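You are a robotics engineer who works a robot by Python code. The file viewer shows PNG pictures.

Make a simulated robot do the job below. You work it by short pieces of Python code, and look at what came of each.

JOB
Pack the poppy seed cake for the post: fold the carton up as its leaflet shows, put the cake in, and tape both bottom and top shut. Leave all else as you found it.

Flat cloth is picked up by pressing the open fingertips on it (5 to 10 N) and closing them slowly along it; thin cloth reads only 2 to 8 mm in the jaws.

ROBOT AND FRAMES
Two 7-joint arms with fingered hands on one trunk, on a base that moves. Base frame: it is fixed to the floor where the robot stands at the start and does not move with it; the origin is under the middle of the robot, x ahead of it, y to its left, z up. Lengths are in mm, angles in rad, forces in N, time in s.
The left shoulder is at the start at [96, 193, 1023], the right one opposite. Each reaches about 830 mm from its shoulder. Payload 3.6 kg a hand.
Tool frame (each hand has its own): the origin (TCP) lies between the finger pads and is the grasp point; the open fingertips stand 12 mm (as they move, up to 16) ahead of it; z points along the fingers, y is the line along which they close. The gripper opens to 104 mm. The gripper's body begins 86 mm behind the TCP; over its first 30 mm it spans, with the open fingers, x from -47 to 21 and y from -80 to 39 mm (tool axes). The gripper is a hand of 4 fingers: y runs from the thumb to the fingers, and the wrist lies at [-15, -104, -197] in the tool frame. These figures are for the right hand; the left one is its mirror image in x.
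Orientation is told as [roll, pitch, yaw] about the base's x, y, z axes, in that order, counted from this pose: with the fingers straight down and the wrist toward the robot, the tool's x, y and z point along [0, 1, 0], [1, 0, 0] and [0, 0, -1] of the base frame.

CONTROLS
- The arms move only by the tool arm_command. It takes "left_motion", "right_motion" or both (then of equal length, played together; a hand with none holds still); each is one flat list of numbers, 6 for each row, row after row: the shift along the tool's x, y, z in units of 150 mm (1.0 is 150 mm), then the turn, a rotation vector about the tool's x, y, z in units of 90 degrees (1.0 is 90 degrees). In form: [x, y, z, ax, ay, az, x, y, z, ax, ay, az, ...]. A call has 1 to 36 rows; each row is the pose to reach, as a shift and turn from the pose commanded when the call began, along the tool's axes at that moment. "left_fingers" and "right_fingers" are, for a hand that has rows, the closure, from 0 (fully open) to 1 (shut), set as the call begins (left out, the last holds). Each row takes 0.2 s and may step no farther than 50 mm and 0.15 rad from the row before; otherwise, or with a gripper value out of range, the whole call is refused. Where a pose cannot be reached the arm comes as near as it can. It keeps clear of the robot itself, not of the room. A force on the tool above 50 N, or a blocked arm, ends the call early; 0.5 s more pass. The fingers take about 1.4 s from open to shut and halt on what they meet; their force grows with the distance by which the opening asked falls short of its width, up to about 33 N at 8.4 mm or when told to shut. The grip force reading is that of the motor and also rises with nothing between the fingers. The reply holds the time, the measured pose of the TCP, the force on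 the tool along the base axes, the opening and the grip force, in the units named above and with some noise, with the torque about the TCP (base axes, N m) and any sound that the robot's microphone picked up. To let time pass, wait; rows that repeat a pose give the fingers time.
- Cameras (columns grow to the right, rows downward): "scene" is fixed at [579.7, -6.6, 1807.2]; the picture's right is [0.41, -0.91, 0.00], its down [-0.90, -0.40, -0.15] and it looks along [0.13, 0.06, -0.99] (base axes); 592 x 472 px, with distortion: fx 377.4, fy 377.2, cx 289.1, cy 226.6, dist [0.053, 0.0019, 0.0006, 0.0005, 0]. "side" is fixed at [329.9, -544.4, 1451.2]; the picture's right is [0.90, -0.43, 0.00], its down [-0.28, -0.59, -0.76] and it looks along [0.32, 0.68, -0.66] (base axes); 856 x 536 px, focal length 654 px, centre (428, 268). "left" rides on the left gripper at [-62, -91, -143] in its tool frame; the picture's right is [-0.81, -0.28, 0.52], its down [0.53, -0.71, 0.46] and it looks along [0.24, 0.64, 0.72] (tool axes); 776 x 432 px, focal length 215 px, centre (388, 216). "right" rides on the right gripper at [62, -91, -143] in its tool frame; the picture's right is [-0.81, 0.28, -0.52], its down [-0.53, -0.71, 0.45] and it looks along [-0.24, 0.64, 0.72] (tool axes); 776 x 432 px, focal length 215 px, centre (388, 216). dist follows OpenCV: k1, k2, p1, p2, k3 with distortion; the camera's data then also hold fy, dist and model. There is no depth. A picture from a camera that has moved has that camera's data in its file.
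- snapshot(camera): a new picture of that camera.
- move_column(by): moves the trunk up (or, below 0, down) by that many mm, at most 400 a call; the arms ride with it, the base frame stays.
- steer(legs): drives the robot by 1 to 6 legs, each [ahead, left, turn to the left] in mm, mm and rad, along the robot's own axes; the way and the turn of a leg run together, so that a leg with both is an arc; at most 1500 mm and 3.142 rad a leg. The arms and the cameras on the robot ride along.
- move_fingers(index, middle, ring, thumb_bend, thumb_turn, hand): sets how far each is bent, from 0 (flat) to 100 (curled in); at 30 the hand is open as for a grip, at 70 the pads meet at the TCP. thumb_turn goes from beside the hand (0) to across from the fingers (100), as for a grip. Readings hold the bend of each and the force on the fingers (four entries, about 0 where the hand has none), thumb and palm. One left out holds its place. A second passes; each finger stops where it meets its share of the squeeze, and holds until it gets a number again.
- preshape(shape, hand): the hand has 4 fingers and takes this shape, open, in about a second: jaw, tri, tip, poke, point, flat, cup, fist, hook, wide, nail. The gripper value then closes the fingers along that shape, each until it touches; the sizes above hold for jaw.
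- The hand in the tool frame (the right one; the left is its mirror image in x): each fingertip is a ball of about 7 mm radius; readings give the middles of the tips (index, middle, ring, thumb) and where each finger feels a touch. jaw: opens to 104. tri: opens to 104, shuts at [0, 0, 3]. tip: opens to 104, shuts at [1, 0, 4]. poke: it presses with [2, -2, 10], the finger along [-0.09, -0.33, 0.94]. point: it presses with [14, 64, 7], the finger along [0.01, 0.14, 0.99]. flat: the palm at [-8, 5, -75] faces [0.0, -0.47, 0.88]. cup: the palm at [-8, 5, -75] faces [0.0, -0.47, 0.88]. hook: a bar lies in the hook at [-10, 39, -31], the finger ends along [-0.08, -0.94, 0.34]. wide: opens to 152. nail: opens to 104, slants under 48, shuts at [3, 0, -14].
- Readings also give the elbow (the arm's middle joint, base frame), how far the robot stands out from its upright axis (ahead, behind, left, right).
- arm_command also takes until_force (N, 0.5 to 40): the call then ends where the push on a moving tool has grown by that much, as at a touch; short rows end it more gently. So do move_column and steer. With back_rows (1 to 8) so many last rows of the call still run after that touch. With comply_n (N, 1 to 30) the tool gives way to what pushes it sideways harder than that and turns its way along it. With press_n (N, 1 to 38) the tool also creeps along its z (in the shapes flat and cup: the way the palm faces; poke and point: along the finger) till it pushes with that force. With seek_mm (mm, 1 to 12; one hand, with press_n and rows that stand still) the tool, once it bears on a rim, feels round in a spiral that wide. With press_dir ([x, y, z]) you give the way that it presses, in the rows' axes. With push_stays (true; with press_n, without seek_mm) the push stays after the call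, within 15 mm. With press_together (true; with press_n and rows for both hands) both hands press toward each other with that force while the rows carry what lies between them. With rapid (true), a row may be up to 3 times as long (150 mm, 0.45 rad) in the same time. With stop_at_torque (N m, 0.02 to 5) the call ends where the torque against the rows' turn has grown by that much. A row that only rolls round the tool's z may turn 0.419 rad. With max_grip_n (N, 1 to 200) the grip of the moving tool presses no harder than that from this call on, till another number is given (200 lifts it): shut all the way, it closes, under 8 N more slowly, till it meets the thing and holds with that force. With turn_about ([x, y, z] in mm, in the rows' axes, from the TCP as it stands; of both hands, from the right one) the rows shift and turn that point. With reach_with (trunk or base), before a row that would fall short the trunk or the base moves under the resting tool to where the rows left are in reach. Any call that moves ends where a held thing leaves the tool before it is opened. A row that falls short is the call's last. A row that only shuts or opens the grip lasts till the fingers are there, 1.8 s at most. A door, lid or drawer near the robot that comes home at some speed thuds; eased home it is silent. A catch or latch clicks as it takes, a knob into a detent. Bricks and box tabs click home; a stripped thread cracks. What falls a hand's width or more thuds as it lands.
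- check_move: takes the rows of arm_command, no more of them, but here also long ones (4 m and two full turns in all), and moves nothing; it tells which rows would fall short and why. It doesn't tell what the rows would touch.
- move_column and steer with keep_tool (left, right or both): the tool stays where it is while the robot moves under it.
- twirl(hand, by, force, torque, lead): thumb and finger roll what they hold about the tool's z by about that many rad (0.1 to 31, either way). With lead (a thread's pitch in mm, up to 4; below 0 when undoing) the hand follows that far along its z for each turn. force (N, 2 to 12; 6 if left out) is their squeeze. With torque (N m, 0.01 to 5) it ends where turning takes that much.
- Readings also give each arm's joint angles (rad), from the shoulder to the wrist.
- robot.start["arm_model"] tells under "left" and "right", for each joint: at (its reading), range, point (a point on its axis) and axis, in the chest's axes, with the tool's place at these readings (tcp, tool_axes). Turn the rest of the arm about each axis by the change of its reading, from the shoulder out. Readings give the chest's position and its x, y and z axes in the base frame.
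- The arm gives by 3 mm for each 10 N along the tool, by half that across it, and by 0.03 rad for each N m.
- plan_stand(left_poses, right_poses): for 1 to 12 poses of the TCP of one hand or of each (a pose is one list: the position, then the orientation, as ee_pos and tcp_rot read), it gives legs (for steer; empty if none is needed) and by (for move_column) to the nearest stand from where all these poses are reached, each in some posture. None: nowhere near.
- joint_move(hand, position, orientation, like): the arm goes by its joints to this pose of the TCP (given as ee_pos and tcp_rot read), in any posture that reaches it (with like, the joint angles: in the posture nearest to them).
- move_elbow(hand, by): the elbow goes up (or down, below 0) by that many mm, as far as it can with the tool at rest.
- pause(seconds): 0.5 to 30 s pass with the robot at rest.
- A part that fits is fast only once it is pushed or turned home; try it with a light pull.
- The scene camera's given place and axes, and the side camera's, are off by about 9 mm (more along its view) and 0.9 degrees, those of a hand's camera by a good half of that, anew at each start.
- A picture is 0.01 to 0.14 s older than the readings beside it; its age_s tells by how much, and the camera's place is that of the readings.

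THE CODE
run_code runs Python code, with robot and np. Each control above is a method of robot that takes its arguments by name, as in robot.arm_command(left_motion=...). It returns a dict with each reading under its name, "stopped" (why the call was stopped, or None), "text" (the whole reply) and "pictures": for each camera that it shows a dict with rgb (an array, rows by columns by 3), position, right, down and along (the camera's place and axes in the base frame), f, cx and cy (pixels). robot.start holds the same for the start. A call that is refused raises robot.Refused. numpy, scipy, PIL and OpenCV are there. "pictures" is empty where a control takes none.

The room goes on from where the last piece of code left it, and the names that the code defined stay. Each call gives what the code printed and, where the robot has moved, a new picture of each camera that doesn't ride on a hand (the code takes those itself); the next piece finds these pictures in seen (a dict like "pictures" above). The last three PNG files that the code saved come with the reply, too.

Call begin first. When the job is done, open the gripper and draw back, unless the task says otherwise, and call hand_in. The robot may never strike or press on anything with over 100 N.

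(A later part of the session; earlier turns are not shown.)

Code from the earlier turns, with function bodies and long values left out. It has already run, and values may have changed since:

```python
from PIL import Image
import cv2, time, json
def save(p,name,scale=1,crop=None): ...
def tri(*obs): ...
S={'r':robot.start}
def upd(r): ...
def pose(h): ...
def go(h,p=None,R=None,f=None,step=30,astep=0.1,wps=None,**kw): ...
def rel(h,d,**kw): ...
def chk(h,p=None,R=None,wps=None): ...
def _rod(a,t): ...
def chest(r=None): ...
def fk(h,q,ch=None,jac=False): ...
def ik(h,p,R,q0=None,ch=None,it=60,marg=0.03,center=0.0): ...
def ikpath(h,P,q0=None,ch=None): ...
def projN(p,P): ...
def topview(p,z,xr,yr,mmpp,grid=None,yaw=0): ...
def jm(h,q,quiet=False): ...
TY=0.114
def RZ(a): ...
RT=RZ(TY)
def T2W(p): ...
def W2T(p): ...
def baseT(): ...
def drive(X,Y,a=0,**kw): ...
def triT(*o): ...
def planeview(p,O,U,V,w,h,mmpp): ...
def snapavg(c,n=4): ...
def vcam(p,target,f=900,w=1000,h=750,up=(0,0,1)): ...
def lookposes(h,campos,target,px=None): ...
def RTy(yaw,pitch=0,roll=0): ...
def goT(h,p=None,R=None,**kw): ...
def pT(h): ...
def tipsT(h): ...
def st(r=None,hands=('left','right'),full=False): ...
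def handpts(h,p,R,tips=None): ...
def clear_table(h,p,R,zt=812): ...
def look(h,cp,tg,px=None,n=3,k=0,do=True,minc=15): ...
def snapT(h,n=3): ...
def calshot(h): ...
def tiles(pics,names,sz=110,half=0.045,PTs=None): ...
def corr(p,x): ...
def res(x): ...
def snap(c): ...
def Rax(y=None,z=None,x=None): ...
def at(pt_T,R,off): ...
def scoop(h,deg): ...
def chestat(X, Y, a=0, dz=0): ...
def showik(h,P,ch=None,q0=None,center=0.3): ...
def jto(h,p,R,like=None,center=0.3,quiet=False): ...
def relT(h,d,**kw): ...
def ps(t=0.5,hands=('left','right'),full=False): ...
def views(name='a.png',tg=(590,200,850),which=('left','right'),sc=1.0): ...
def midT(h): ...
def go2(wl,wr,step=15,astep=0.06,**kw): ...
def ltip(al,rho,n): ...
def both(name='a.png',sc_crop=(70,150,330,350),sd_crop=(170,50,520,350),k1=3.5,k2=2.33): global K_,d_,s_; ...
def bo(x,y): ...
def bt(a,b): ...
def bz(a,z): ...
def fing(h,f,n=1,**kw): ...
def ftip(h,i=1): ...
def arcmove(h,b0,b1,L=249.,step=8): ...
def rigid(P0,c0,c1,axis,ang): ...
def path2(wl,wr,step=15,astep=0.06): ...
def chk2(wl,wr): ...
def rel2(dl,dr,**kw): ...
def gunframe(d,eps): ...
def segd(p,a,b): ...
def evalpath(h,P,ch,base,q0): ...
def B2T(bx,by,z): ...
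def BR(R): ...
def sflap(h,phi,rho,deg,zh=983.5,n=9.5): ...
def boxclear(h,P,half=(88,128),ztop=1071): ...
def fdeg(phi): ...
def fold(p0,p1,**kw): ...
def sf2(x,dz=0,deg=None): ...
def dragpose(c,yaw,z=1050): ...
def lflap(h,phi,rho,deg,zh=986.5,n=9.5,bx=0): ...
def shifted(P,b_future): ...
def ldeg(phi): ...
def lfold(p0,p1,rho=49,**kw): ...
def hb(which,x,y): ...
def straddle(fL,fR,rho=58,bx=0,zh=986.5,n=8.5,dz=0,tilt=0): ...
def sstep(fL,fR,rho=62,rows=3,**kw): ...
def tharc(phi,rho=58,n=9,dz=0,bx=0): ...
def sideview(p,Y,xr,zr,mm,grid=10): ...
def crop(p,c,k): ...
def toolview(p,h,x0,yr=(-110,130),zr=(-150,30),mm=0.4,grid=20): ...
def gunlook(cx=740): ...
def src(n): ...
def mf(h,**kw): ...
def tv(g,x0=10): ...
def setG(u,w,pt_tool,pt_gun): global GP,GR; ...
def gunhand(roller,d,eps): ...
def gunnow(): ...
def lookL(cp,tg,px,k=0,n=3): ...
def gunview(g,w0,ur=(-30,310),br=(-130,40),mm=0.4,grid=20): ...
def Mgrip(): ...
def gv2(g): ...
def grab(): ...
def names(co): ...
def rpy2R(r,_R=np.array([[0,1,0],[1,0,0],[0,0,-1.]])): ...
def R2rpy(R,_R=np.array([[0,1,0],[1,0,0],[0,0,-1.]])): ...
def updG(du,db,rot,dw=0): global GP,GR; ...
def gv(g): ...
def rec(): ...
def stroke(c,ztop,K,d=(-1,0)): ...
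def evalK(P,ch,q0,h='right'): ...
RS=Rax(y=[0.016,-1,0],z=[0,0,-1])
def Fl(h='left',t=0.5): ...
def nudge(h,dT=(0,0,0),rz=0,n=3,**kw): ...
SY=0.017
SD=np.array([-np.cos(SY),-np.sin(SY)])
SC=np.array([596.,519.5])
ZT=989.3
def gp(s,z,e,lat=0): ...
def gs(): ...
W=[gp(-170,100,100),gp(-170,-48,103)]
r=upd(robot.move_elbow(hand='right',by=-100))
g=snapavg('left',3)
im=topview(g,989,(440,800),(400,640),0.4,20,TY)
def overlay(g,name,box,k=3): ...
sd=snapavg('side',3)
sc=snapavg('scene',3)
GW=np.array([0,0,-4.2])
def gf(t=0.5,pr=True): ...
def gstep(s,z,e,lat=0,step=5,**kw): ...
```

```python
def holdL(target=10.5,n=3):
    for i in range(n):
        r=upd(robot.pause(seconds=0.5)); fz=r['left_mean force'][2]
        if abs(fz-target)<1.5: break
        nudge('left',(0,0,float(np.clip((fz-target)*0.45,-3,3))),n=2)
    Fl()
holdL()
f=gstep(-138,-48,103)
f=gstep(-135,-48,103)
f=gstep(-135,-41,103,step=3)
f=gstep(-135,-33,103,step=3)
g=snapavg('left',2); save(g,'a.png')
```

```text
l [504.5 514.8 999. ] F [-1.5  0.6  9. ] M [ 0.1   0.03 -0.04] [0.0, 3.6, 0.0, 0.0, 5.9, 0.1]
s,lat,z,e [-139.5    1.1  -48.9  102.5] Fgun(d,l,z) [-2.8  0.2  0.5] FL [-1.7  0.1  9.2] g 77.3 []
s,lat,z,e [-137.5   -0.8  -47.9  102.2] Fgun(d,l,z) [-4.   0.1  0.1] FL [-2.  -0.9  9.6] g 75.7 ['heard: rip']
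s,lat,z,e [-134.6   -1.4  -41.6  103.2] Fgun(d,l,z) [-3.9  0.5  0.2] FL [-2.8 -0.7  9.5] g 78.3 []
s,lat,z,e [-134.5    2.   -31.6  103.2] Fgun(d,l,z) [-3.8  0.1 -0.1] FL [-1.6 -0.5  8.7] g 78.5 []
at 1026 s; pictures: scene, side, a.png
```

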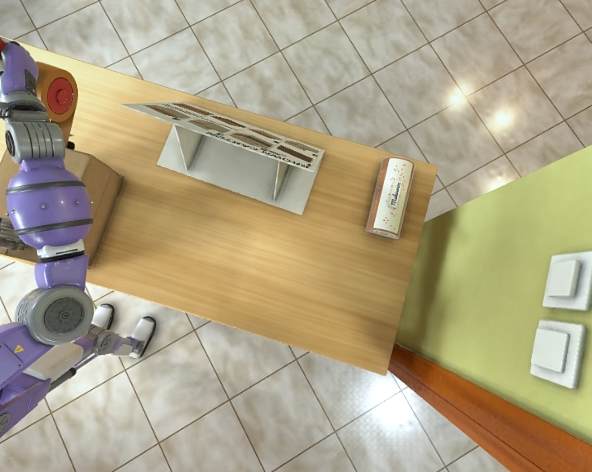

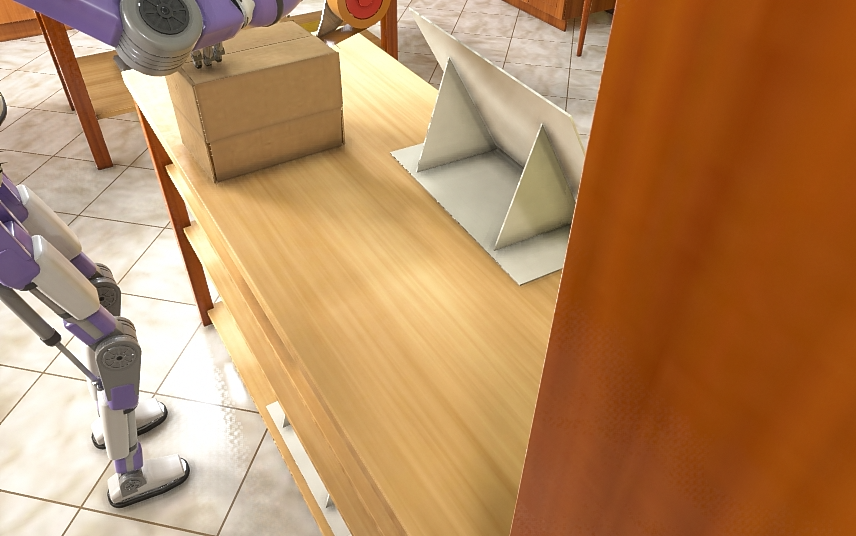

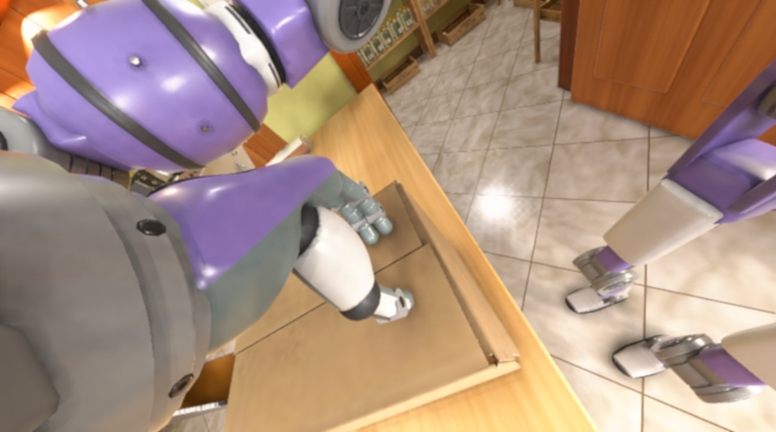

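```python
for s,z,e in ((-134.5,-20,102),(-134.5,-8,101),(-134,-2,100),(-133,3,99),(-131,6.5,98),(-128,9,97)):
    f=gstep(s,z,e,step=3)
    if np.linalg.norm(f)>9: break
g=snapavg('left',2); save(g,'a.png')
sd=snapavg('side',3); save(sd,'b.png',4,(240,0,400,110))
```

```text
s,lat,z,e [-133.9   -0.5  -19.9  102.3] Fgun(d,l,z) [-3.   0.3 -0.4] FL [-1.4 -0.6  9.7] g 61.5 []
s,lat,z,e [-135.3    0.5   -8.8  100.9] Fgun(d,l,z) [-3.1  0.6 -0.1] FL [-1.  -0.6  9.2] g 77.9 []
s,lat,z,e [-134.     0.    -2.6   99.9] Fgun(d,l,z) [-3.1  0.2  0.4] FL [-1.2 -1.2  9.1] g 76.7 []
s,lat,z,e [-132.8    0.4    7.    99.3] Fgun(d,l,z) [-4.3  0.5  2.6] FL [-1.2 -1.8 10. ] g 77.6 []
s,lat,z,e [-131.2   -1.6    6.6   97.7] Fgun(d,l,z) [-4.4  0.1  5. ] FL [-0.6 -1.  10.5] g 77.4 []
s,lat,z,e [-128.5   -1.9    7.8   96.8] Fgun(d,l,z) [-4.4 -0.4  2.1] FL [-1.5 -0.1  9.5] g 78.5 []
at 1037 s; pictures: scene, side, a.png, b.png
```

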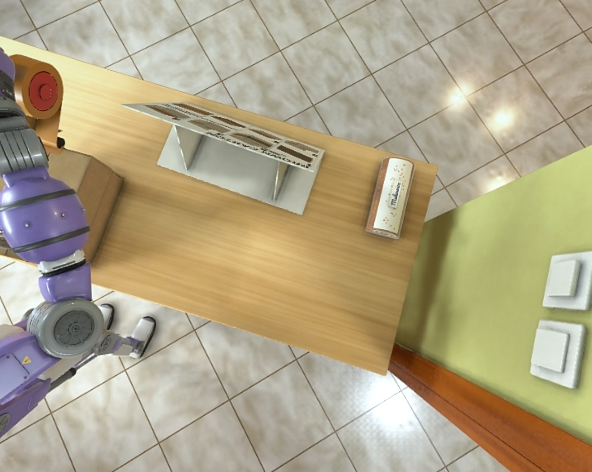

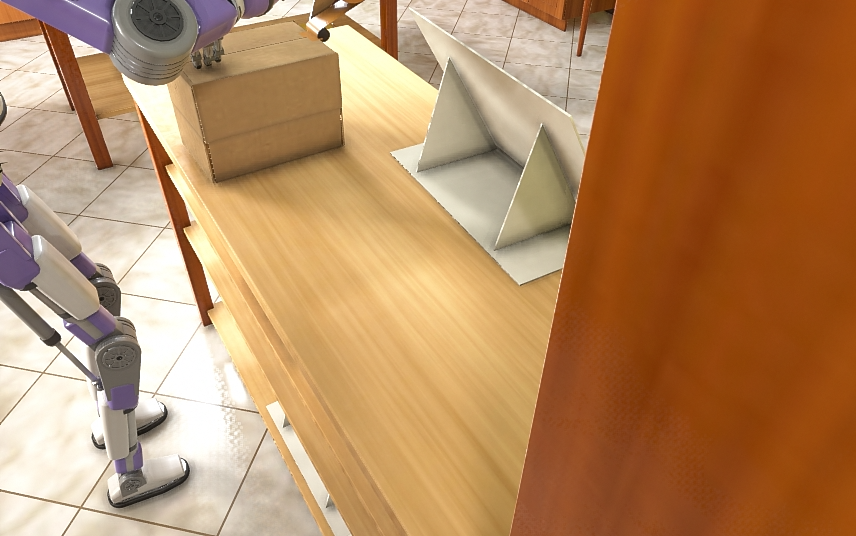

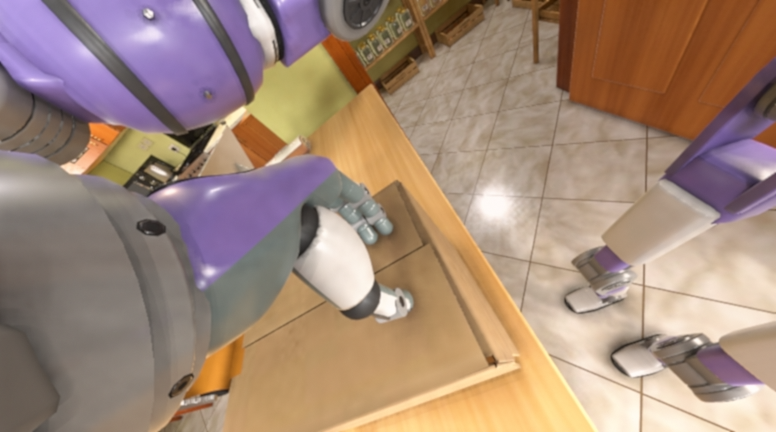

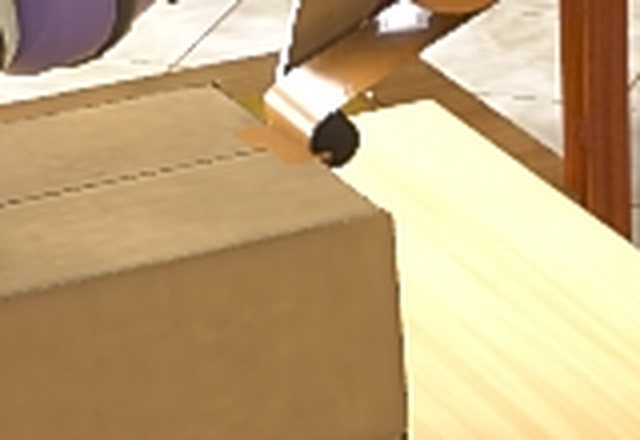

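```python
for s,z,e in ((-125,10,96),(-121,11,95),(-114,11,94),(-105,11,93)):
    f=gstep(s,z,e,step=3)
    if np.linalg.norm(f)>10: break
g=snapavg('left',2); save(g,'a.png')
sd=snapavg('side',3); save(sd,'b.png',4,(240,0,400,110))
```

```text
s,lat,z,e [-125.9    1.6   12.6   96. ] Fgun(d,l,z) [-4.6  0.1  4.9] FL [-0.5 -0.6 10.4] g 80.9 []
s,lat,z,e [-121.7   -0.4   12.4   94.6] Fgun(d,l,z) [-6.   0.8  8.5] FL [-0.3 -0.9  9.7] g 78.9 []
at 1040 s; pictures: scene, side, a.png, b.png
```

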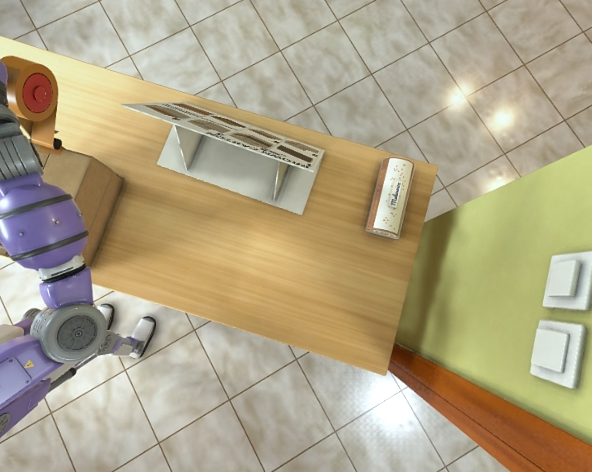

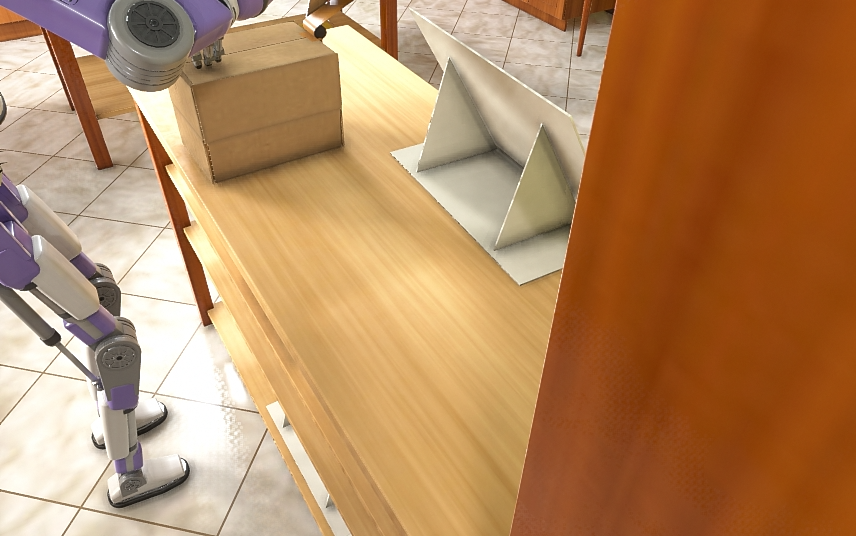

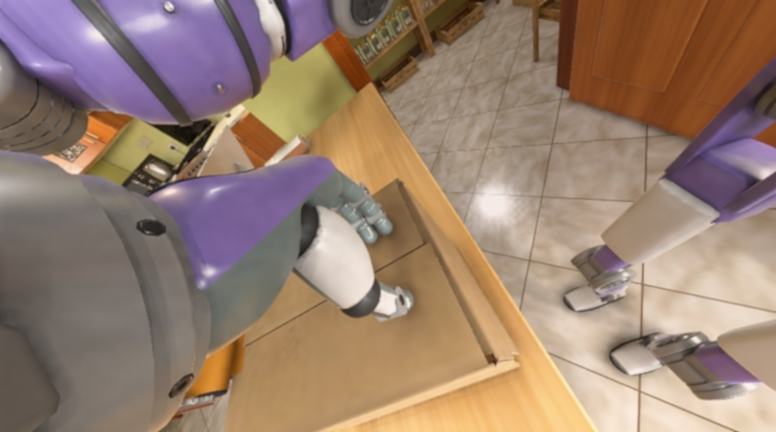

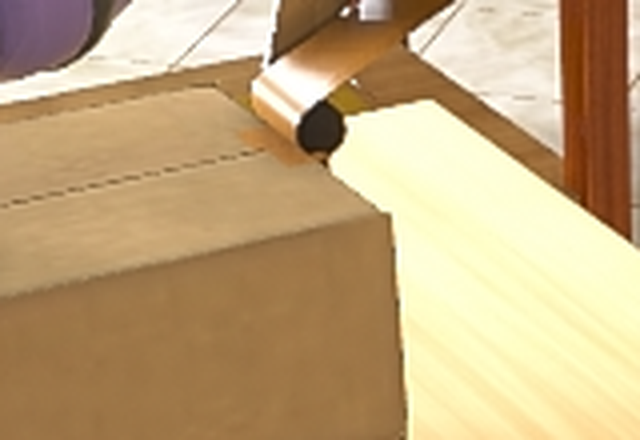

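```python
zc=14.0
for s,e in ((-118,94),(-111,93),(-100,92),(-88,91)):
    f=gstep(s,zc,e,step=3)
    zc=gs()[2]+np.clip((f[2]-5.5)*0.35,-1.5,1.5)
    if np.linalg.norm(f)>12: break
g=snapavg('left',2); save(g,'a.png')
sd=snapavg('side',3); save(sd,'b.png',4,(200,0,400,110))
```

```text
s,lat,z,e [-108.    -2.    14.    96.7] Fgun(d,l,z) [0.2 0.4 7.7] FL [-0.2 -0.9  8.7] g 84.6 []
s,lat,z,e [-110.1   -0.9   13.8   93.1] Fgun(d,l,z) [-0.1 -0.2  7.8] FL [ 0.4 -0.8  9.2] g 85.9 []
s,lat,z,e [-102.5   -0.    13.9   91.5] Fgun(d,l,z) [-0.4 -0.   7.6] FL [0.2 0.  9. ] g 85.9 []
s,lat,z,e [-88.6   0.4  13.6  91.1] Fgun(d,l,z) [-0.8 -0.6  7.8] FL [0.4 0.1 8.6] g 85.7 []
at 1048 s; pictures: scene, side, a.png, b.png
```

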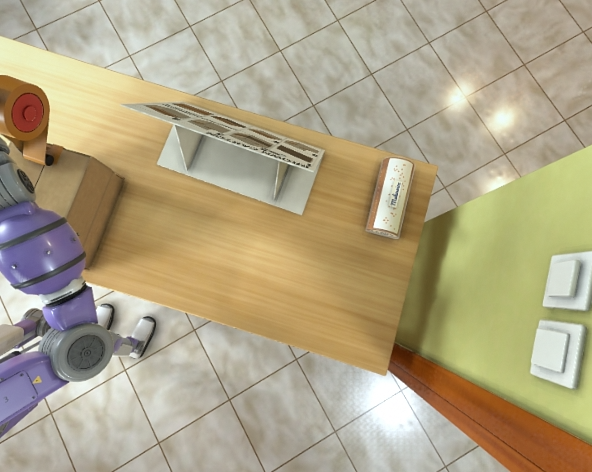

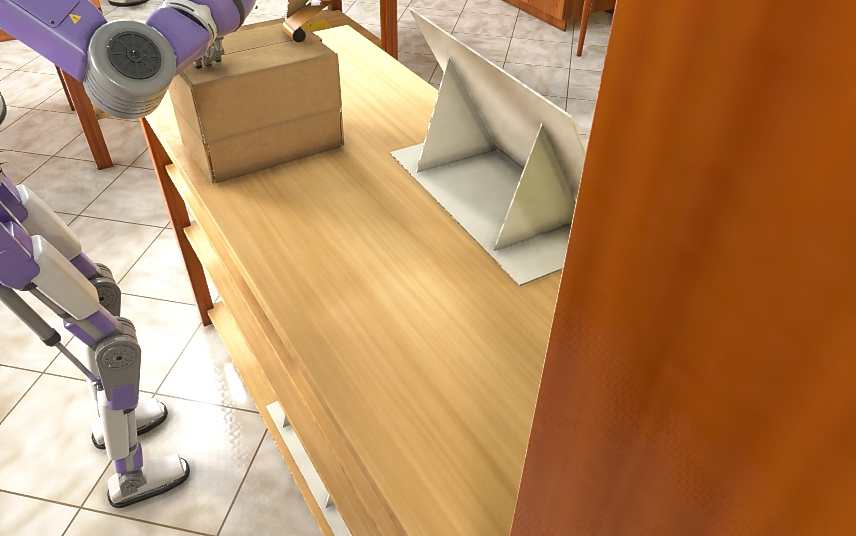

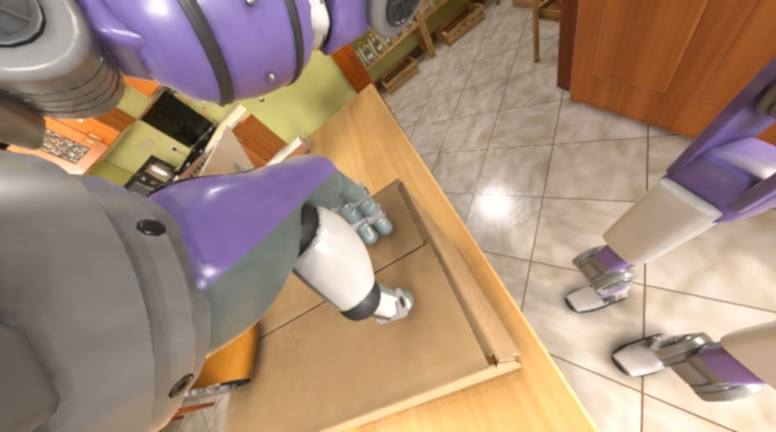

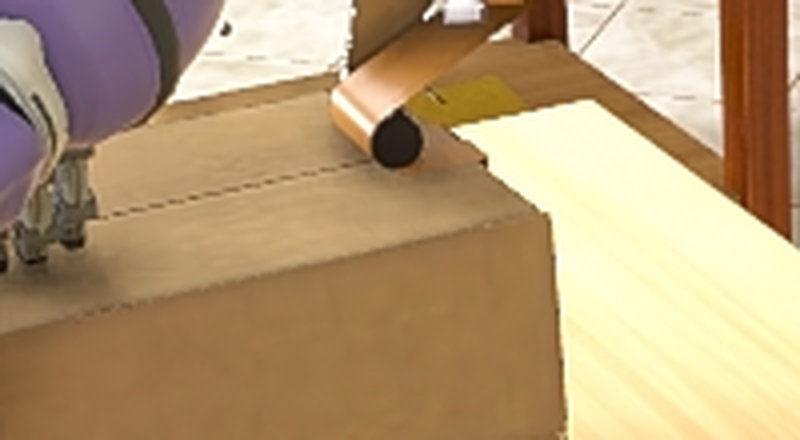

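```python
print(chk('right',wps=[gp(-20,14,90)])[:200])
zc=14.3
for s,e in ((-72,90),(-55,90),(-38,90),(-22,90)):
    f=gstep(s,zc,e,step=4)
    zc=gs()[2]+np.clip((f[2]-6.5)*0.35,-1.5,1.5)
    if np.linalg.norm(f)>12: break
g=snapavg('left',2); save(g,'a.png')
sd=snapavg('side',3); save(sd,'b.png',4,(200,0,400,110))
st(None,('left','right'),True)
```

```text
every row is in reach
right fingertips at the last pose, as now bent (base frame): [[566.0, 606.0, 1232.0], [567.0, 599.0, 1217.0], [566.0, 599.0, 1203.0], [604.0, 625.0, 1252.0]]
s,lat,z,e [-71.6  -0.7  13.8  89.9] Fgun(d,l,z) [-0.2  0.1  4.2] FL [ 0.  -0.6  8.8] g 85.8 []
s,lat,z,e [-55.3   2.3  14.5  89.9] Fgun(d,l,z) [-0.8  0.6  7.3] FL [ 0.1 -0.3  8.9] g 85.7 []
s,lat,z,e [-39.7   0.7  13.   89.9] Fgun(d,l,z) [-0.6  0.   4.8] FL [-0.5 -0.3  8.9] g 85.4 []
s,lat,z,e [-21.2  -2.2  14.5  89.9] Fgun(d,l,z) [-0.8 -0.3  7.8] FL [ 0.2 -0.4  9.3] g 85.6 []
t 1055.5  baseT [172.53 590.81  -0.  ] trunk [-529.0, 8.0]
  L pT [503.8 516.6 999. ] rpyT [ 0.003 -0.006 -1.555] F [ 0.2 -0.4  9.3] M [ 0.12 -0.01 -0.01] gap 52.2 g 0.0 ff [0.0, 3.2, 0.0, 0.1, 6.1, 0.1]
     q [0.969, 0.384, -1.063, 1.939, 1.129, -1.304, -0.288] elbowT [ 409.  879. 1115.] tips [[-5.6, 33.0, 4.2], [11.1, 32.4, 3.8], [27.9, 33.5, 1.5], [-0.3, -33.7, 3.2]] [50.0, 50.0, 50.0, 50.0, 100.0]
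  R pT [ 650.   578.8 1231.8] rpyT [ 1.586 -0.066 -0.152] F [ 0.8 -0.3  3.6] M [-0.22  0.13  0.04] gap 32.6 g 85.6 ff [29.7, 16.1, 33.5, 0.1, 47.8, 44.5]
     q [0.579, 0.567, -0.44, 2.091, 0.878, -0.504, 1.473] elbowT [ 313.  241. 1072.] tips [[4.1, -10.4, -45.1], [-10.5, -11.3, -53.0], [-25.2, -12.7, -52.9], [19.8, 27.9, -23.7]] [93.0, 97.0, 94.0, 98.0, 82.0]
   left_touch : [None, [8.0, 32.0, 12.3], None, [-4.2, -37.6, 12.4]]
   right_touch : [[11.4, 21.5, -61.2], [-11.6, -3.0, -44.4], [-26.3, -4.8, -43.8], [15.9, -1.6, -41.3]]
at 1056 s; pictures: scene, side, a.png, b.png
```

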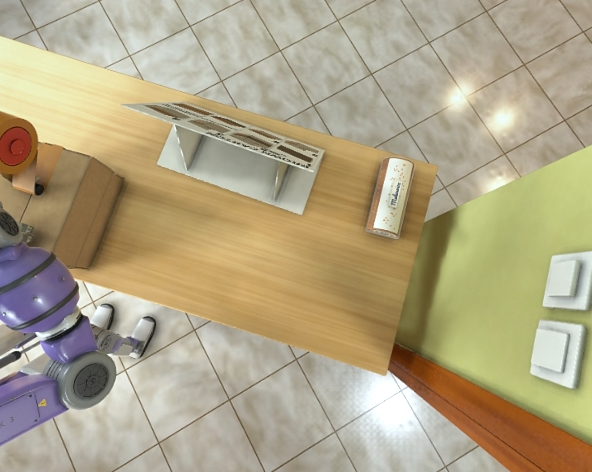

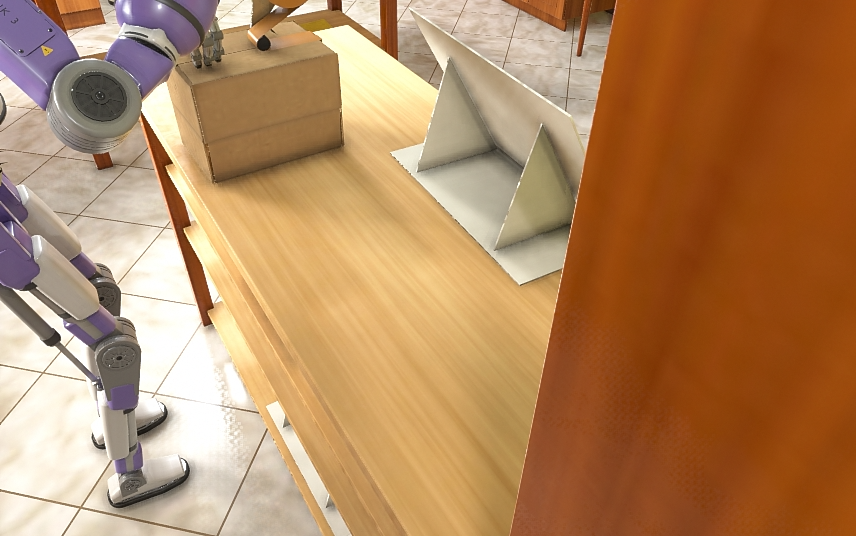

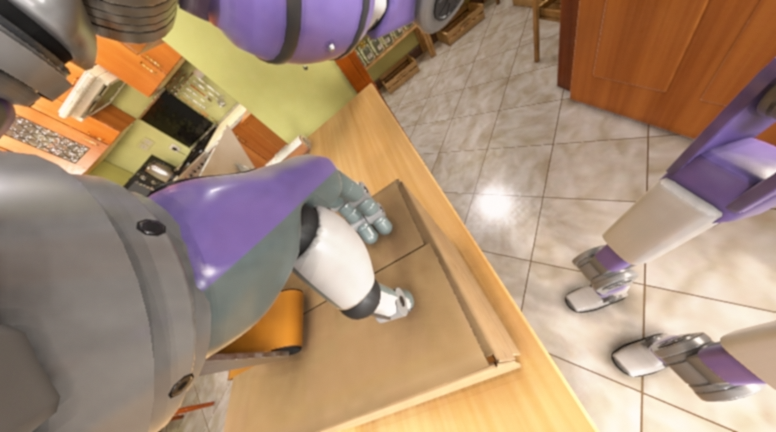

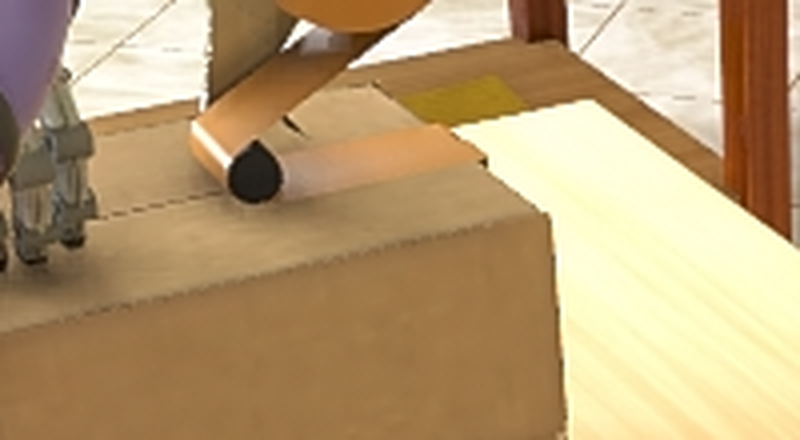

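```python
nudge('left',(0,0,8),n=4); gf()
goT('left',[505,520,1030],RS,step=8,quiet=True); gf()
goT('left',[520,640,1040],RS,step=15,quiet=True); gf()
g=snapavg('left',3); save(g,'a.png')
im=topview(g,989,(440,760),(400,640),0.4,20,TY); Image.fromarray(im).save('b.png')
sd=snapavg('side',3); Image.fromarray(overlay(sd,'',(150,0,380,200),4)).save('c.png')
```

```text
s,lat,z,e [-21.   -2.2  14.7  90. ] Fgun(d,l,z) [-1.1 -0.1  7. ] FL [-0.4  0.2  0.2] g 85.6 []
s,lat,z,e [-21.1  -2.2  14.7  90. ] Fgun(d,l,z) [-0.7 -0.   7.8] FL [0.1 0.3 0.3] g 85.9 []
s,lat,z,e [-21.   -2.1  14.6  90. ] Fgun(d,l,z) [-1.  -0.3  7.7] FL [-0.3  0.2 -0.1] g 86.3 []
at 1062 s; pictures: scene, side, a.png, b.png, c.png
```

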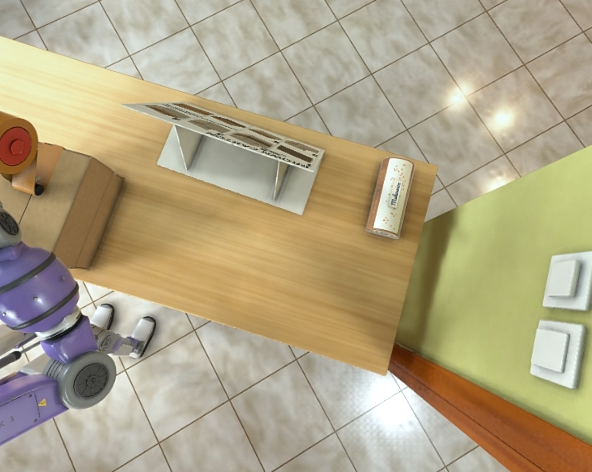

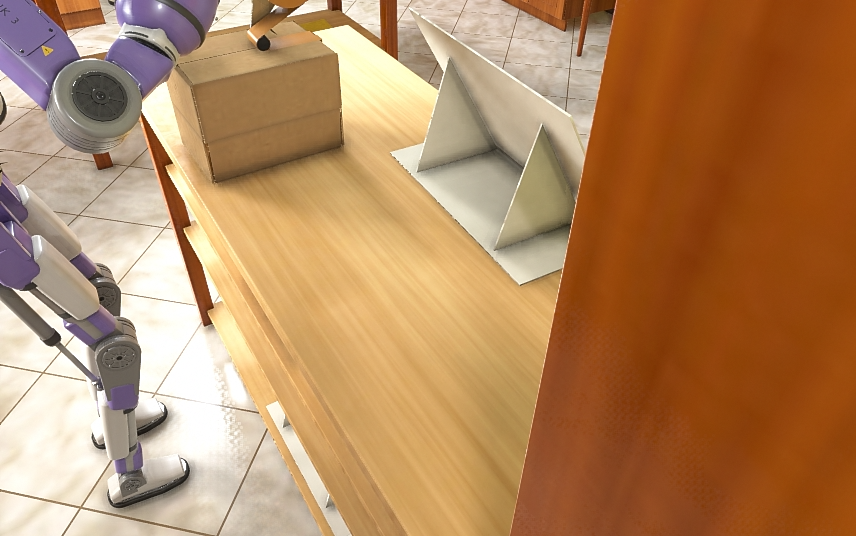

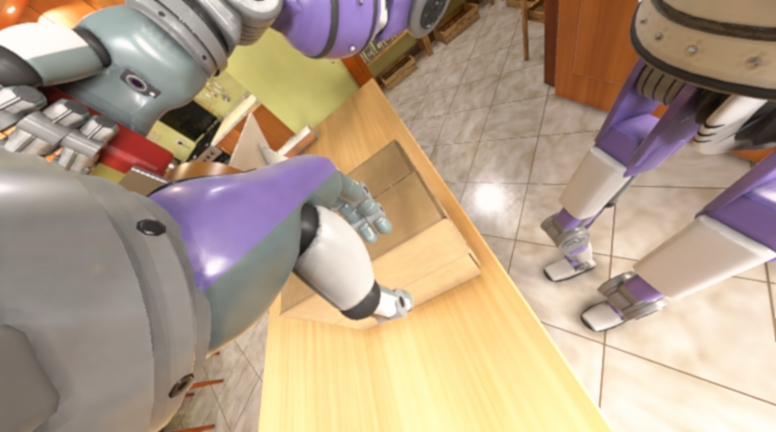

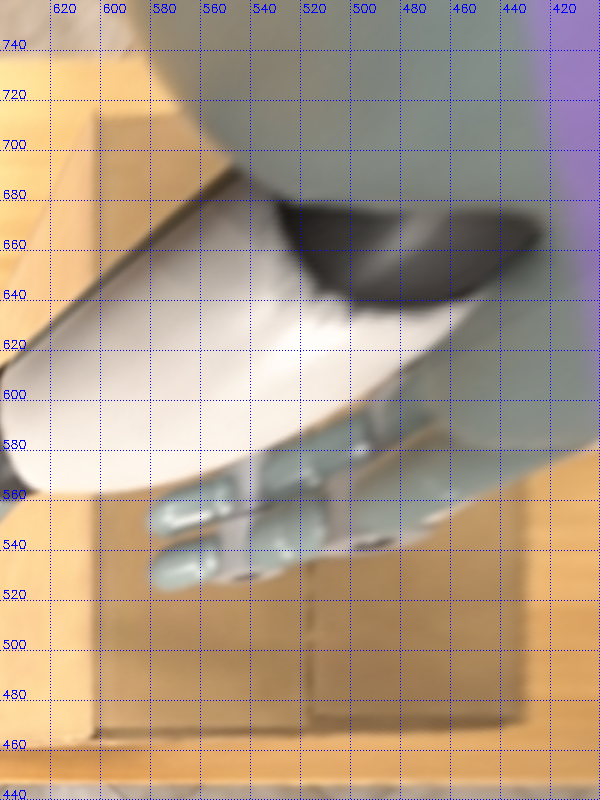

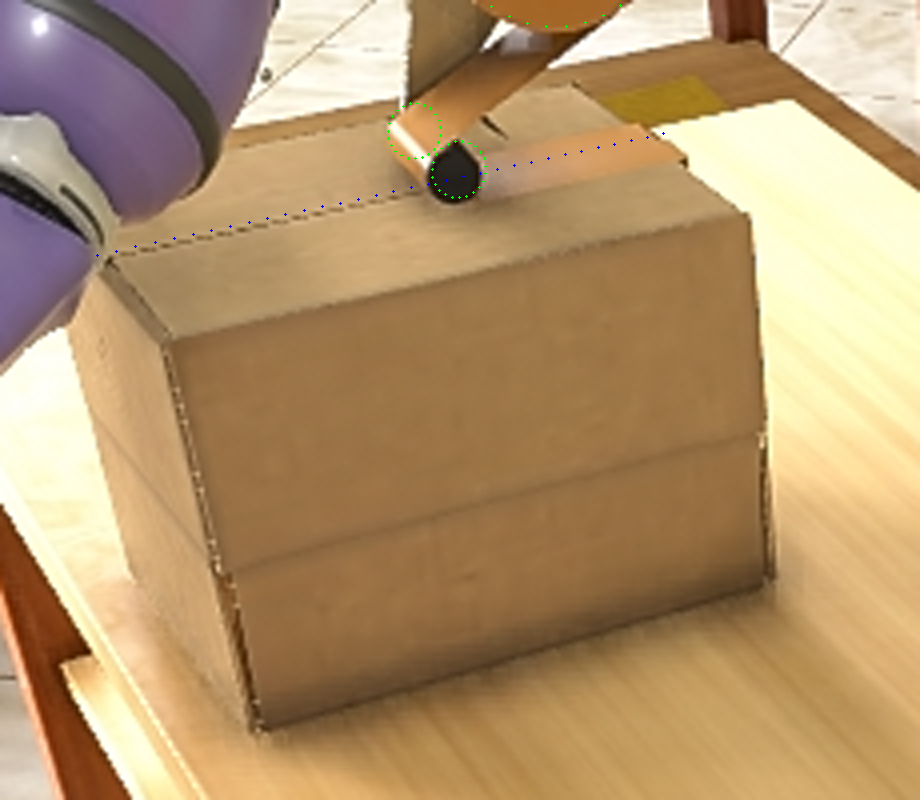

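```python
r=upd(robot.steer(legs=[[-70.,0.,0.]],keep_tool='right')); print(r['stopped'],baseT()); f=gf()
if not r['stopped'] and np.linalg.norm(f)<14:
    r=upd(robot.steer(legs=[[-72.,0.,0.]],keep_tool='right')); print(r['stopped'],baseT()); f=gf()
st(None,('left','right'),True)
sd=snapavg('side',3); Image.fromarray(overlay(sd,'',(150,0,380,200),4)).save('c.png')
```

```text
None [103.246 592.3    -0.004]
s,lat,z,e [-20.5  -4.7  15.1  91.1] Fgun(d,l,z) [ 0.1 -0.1  5.1] FL [-0.4 -0.   0.2] g 86.0 []
None [ 32.566 591.233  -0.006]
s,lat,z,e [-19.3  -3.1  15.1  91.4] Fgun(d,l,z) [0.1 0.3 1.1] FL [ 0.  -0.3 -0.5] g 85.9 []
t 1067.0  baseT [ 32.37 591.26  -0.01] trunk [-528.0, 8.0]
  L pT [ 380.4  640.7 1039.5] rpyT [-0.002  0.001 -1.552] F [ 0.  -0.3 -0.5] M [ 0.03 -0.   -0.02] gap 51.8 g 0.1 ff [0.0, 0.1, 0.0, 0.1, 0.0, 0.0]
     q [0.96, 0.714, -0.862, 2.061, 1.417, -1.361, -0.466] elbowT [ 237.  972. 1144.] tips [[-5.6, 33.0, 4.2], [11.1, 32.4, 3.8], [27.9, 33.5, 1.5], [-0.3, -33.7, 3.2]] [50.0, 50.0, 50.0, 50.0, 100.0]
  R pT [ 653.9  580.1 1230.8] rpyT [ 1.573 -0.041 -0.148] F [-0.1  0.3 -3.1] M [0.25 0.08 0.01] gap 32.6 g 85.9 ff [29.7, 16.1, 33.8, 0.0, 47.9, 44.3]
     q [1.011, 0.475, -0.679, 1.447, 1.503, -0.375, 0.92] elbowT [ 274.  275. 1138.] tips [[4.1, -10.4, -45.1], [-10.5, -11.3, -53.0], [-25.6, -12.3, -52.5], [19.8, 27.9, -23.7]] [93.0, 97.0, 94.0, 98.0, 82.0]
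   right_touch : [[10.6, 22.1, -60.9], [-11.5, -4.3, -43.8], [-25.8, -4.6, -43.8], [15.7, -2.2, -42.5]]
at 1067 s; pictures: scene, side, c.png
```

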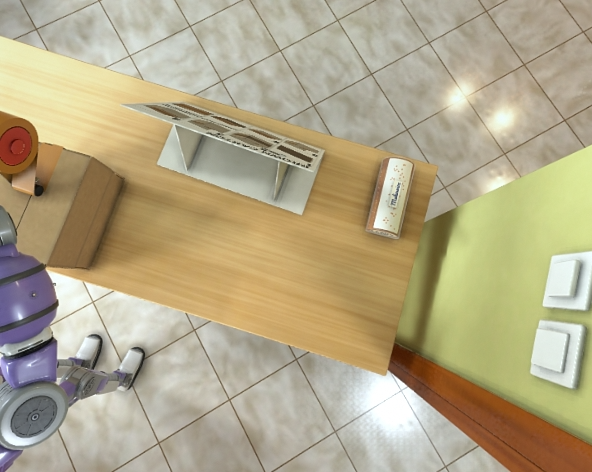

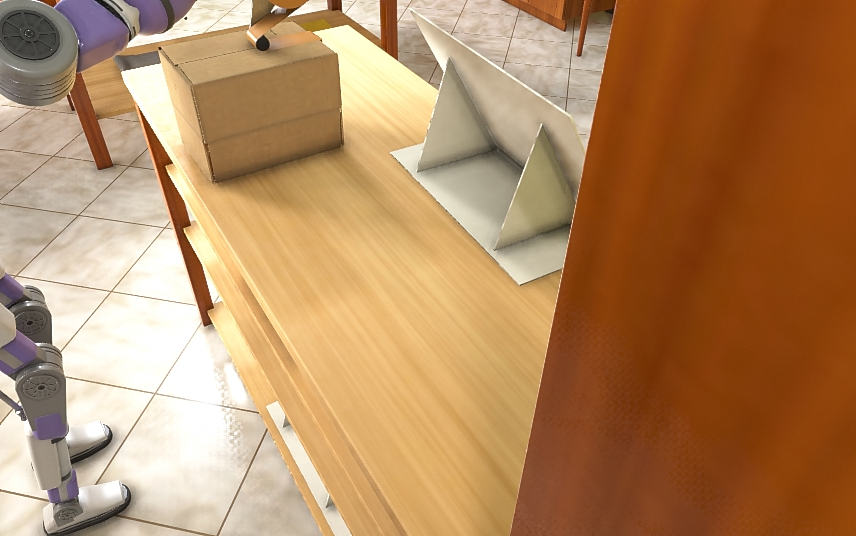

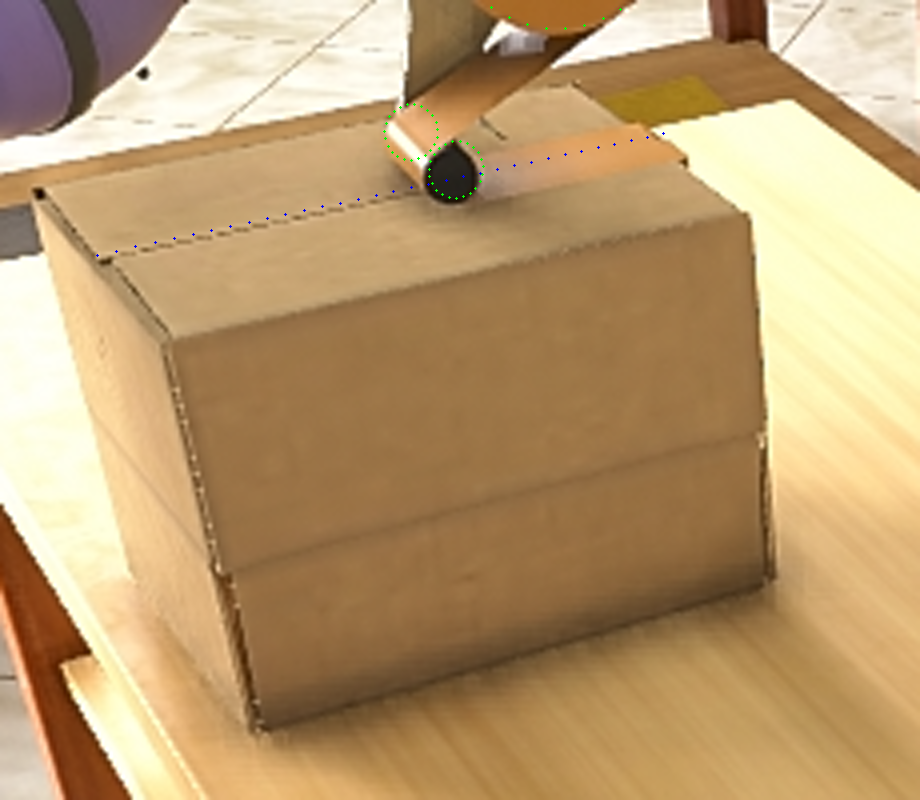

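```python
f=gstep(-19,13.8,90,lat=-2.5,step=2)
zc=gs()[2]+np.clip((f[2]-6)*0.3,-1.5,1.5)
for s,e in ((-4,87),(12,82),(28,77),(44,72),(60,66),(76,60),(90,55)):
    f=gstep(s,zc,e,lat=-2,step=4)
    c=0.3+2.0*np.cos(np.radians(e))**2
    zc=0.5*(zc+gs()[2])+np.clip((f[2]-6)*c*0.8,-2,2)
    if np.linalg.norm(f)>12: break
sd=snapavg('side',3); Image.fromarray(overlay(sd,'',(100,0,380,200),4)).save('c.png')
g=snapavg('left',2); save(g,'a.png')
st(None,('right',),True)
```

```text
s,lat,z,e [-19.4  -0.7  13.5  89.6] Fgun(d,l,z) [-0.2  0.5  4.7] FL [ 0.1  0.3 -0.1] g 86.1 []
s,lat,z,e [-2.8 -6.  14.3 87. ] Fgun(d,l,z) [-0.5  0.1  6.8] FL [-0.4  0.2  0.1] g 86.5 []
s,lat,z,e [11.4 -0.2 13.8 81.8] Fgun(d,l,z) [-0.5 -0.5  7.4] FL [-0.2  0.1  0.1] g 86.3 []
s,lat,z,e [27.4 -4.7 13.4 77. ] Fgun(d,l,z) [-0.3  0.1  3.3] FL [-0.1  0.1  0.1] g 86.5 []
s,lat,z,e [41.8  1.1 14.  71.8] Fgun(d,l,z) [-0.2 -0.1  3.8] FL [-0.1  0.2 -0.2] g 87.1 []
s,lat,z,e [60.  -1.1 12.8 66. ] Fgun(d,l,z) [-0.4  0.1  5.3] FL [ 0.2 -0.2  0.1] g 86.7 []
s,lat,z,e [75.  -2.1 13.8 59.4] Fgun(d,l,z) [0.1 0.2 7.1] FL [ 0.2 -0.1 -0.1] g 82.3 []
s,lat,z,e [91.2 -3.6 12.3 55.2] Fgun(d,l,z) [0.3 0.1 5.7] FL [ 0.1 -0.3 -0.1] g 80.2 []
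t 1089.3  baseT [ 32.37 591.26  -0.01] trunk [-529.0, 8.0]
  R pT [ 402.1  571.8 1208.7] rpyT [ 1.715 -0.659 -0.201] F [-0.3  0.1  1.5] M [-0.17 -0.27 -0.02] gap 32.2 g 80.2 ff [23.3, 15.5, 34.8, 0.0, 44.9, 41.5]
     q [0.532, 0.929, -0.901, 2.176, 1.065, 0.461, 0.84] elbowT [ 133.  164. 1121.] tips [[4.8, -10.7, -45.0], [-11.0, -10.4, -51.9], [-23.6, -14.0, -53.1], [20.0, 28.0, -24.8]] [93.0, 97.0, 94.0, 97.0, 81.0]
   right_touch : [[11.3, 22.1, -63.5], [-10.8, -4.6, -44.0], [-28.6, 18.5, -50.8], [15.9, -2.1, -42.3]]
at 1089 s; pictures: scene, side, c.png, a.png
```

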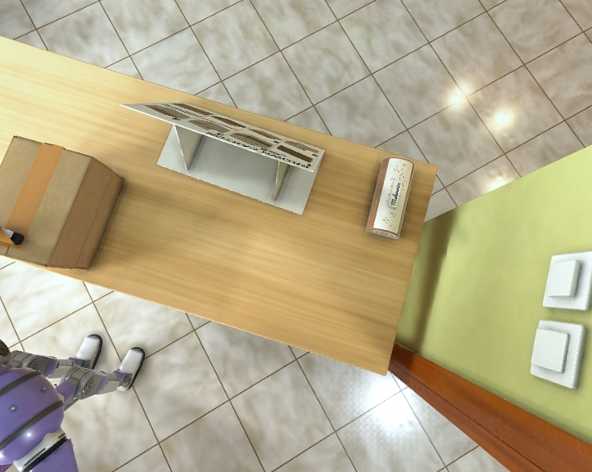

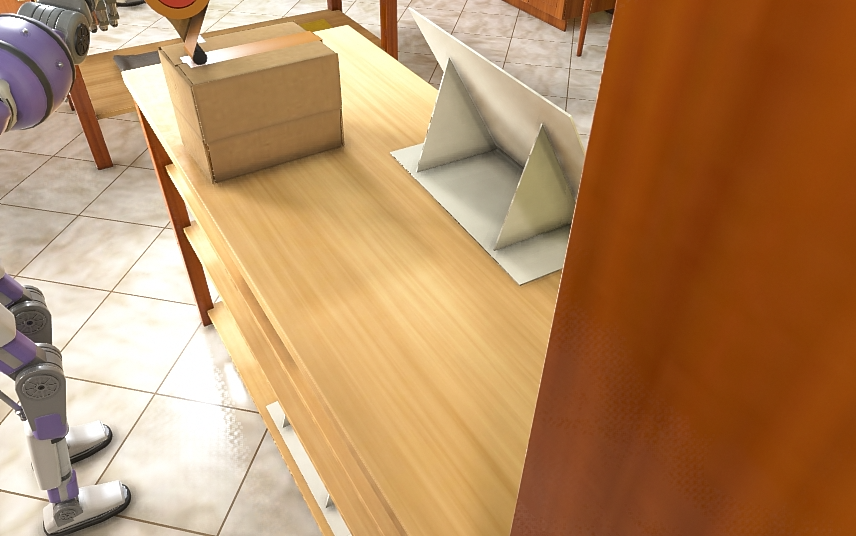

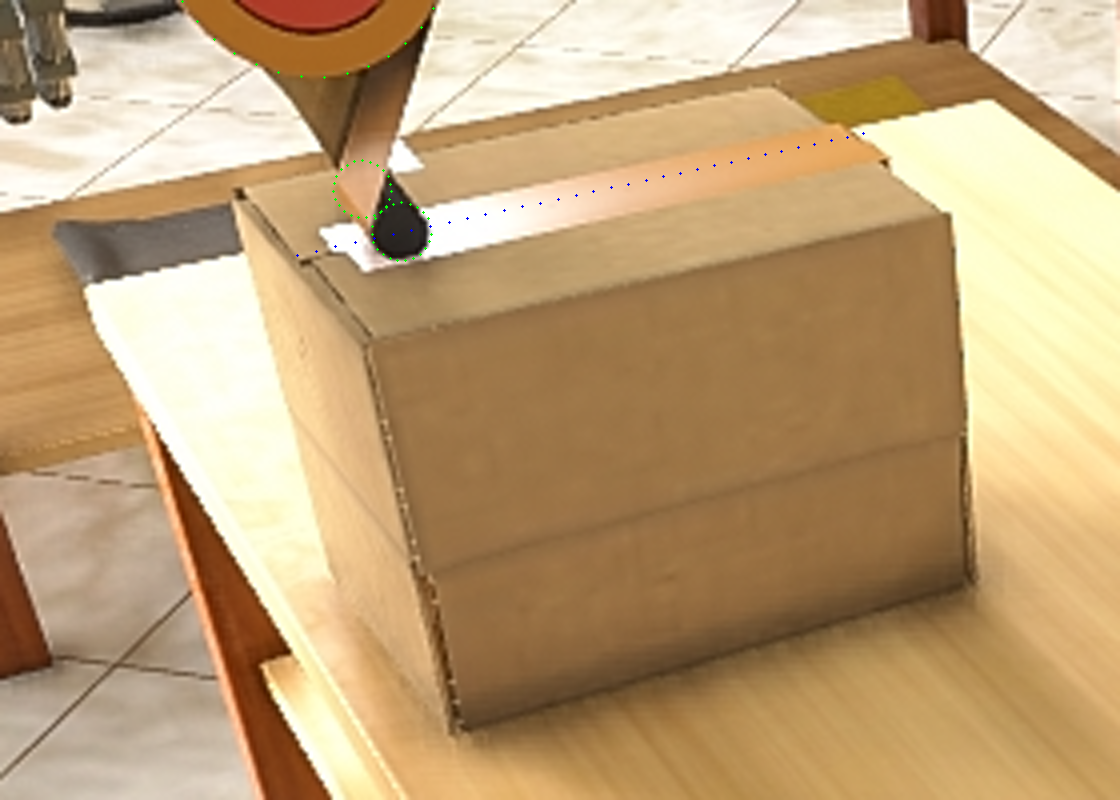

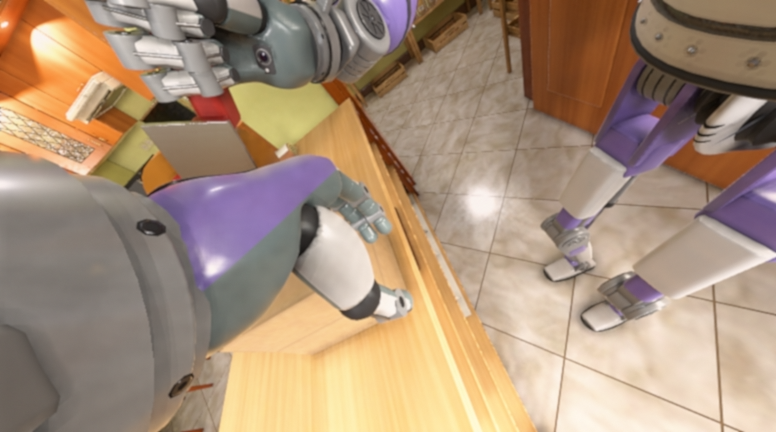

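```python
RH=RZ(0.35)@Rax(y=[0,-0.866,0.5],z=[0,-0.5,-0.866])
MIDO=np.array([11,59.5,4.])
tip=np.array([560,538,1020.])
W=[(T2W([400,700,1045]),RS),at(tip+[-30,70,20],RH,MIDO),at(tip,RH,MIDO)]
showik('left',W+[at(tip-[0,0,25],RH,MIDO)])
print(chk('left',wps=W+[at(tip-[0,0,25],RH,MIDO)]))
p_,R_=at(tip-[0,0,23],RH,MIDO); print([W2T(a).round().tolist() for a,_ in handpts('left',p_,R_,tips=[[-6,59,3],[11,59,4],[28,60,0],[0,-60,2]])])
```

```text
l err 0.0 0.0 q [ 1.11  0.91 -1.01  1.98  1.64 -1.23 -0.65] elb [ 222. 1018. 1198.] wr [ 413.  805. 1242.]
l err 0.0 0.0 q [ 0.69  0.67 -0.61  1.66  1.68 -0.88 -0.93] elb [ 193.  966. 1100.] wr [ 450.  837. 1132.]
l err 0.0 0.0 q [ 0.76  0.44 -0.65  1.49  1.52 -0.88 -0.91] elb [ 226.  902. 1081.] wr [ 480.  767. 1112.]
l err 0.0 0.0 q [ 0.71  0.39 -0.61  1.43  1.51 -0.9  -1.  ] elb [ 219.  890. 1070.] wr [ 480.  767. 1087.]
every row is in reach
left fingertips at the last pose, as now bent (base frame): [[470.0, 612.0, 982.0], [485.0, 620.0, 982.0], [500.0, 628.0, 985.0], [449.0, 667.0, 949.0]]
[[544.0, 533.0, 998.0], [560.0, 538.0, 997.0], [575.0, 545.0, 1001.0], [514.0, 632.0, 939.0], [530.0, 559.0, 1030.0], [516.0, 598.0, 1052.0], [496.0, 651.0, 1060.0], [551.0, 567.0, 1030.0], [536.0, 606.0, 1052.0], [517.0, 659.0, 1060.0], [572.0, 575.0, 1030.0], [558.0, 614.0, 1052.0], [539.0, 667.0, 1060.0], [507.0, 650.0, 982.0], [502.0, 664.0, 1014.0], [504.0, 704.0, 1062.0], [481.0, 767.0, 1089.0], [422.0, 704.0, 1049.0]]
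at 1089 s; pictures: scene, side
```

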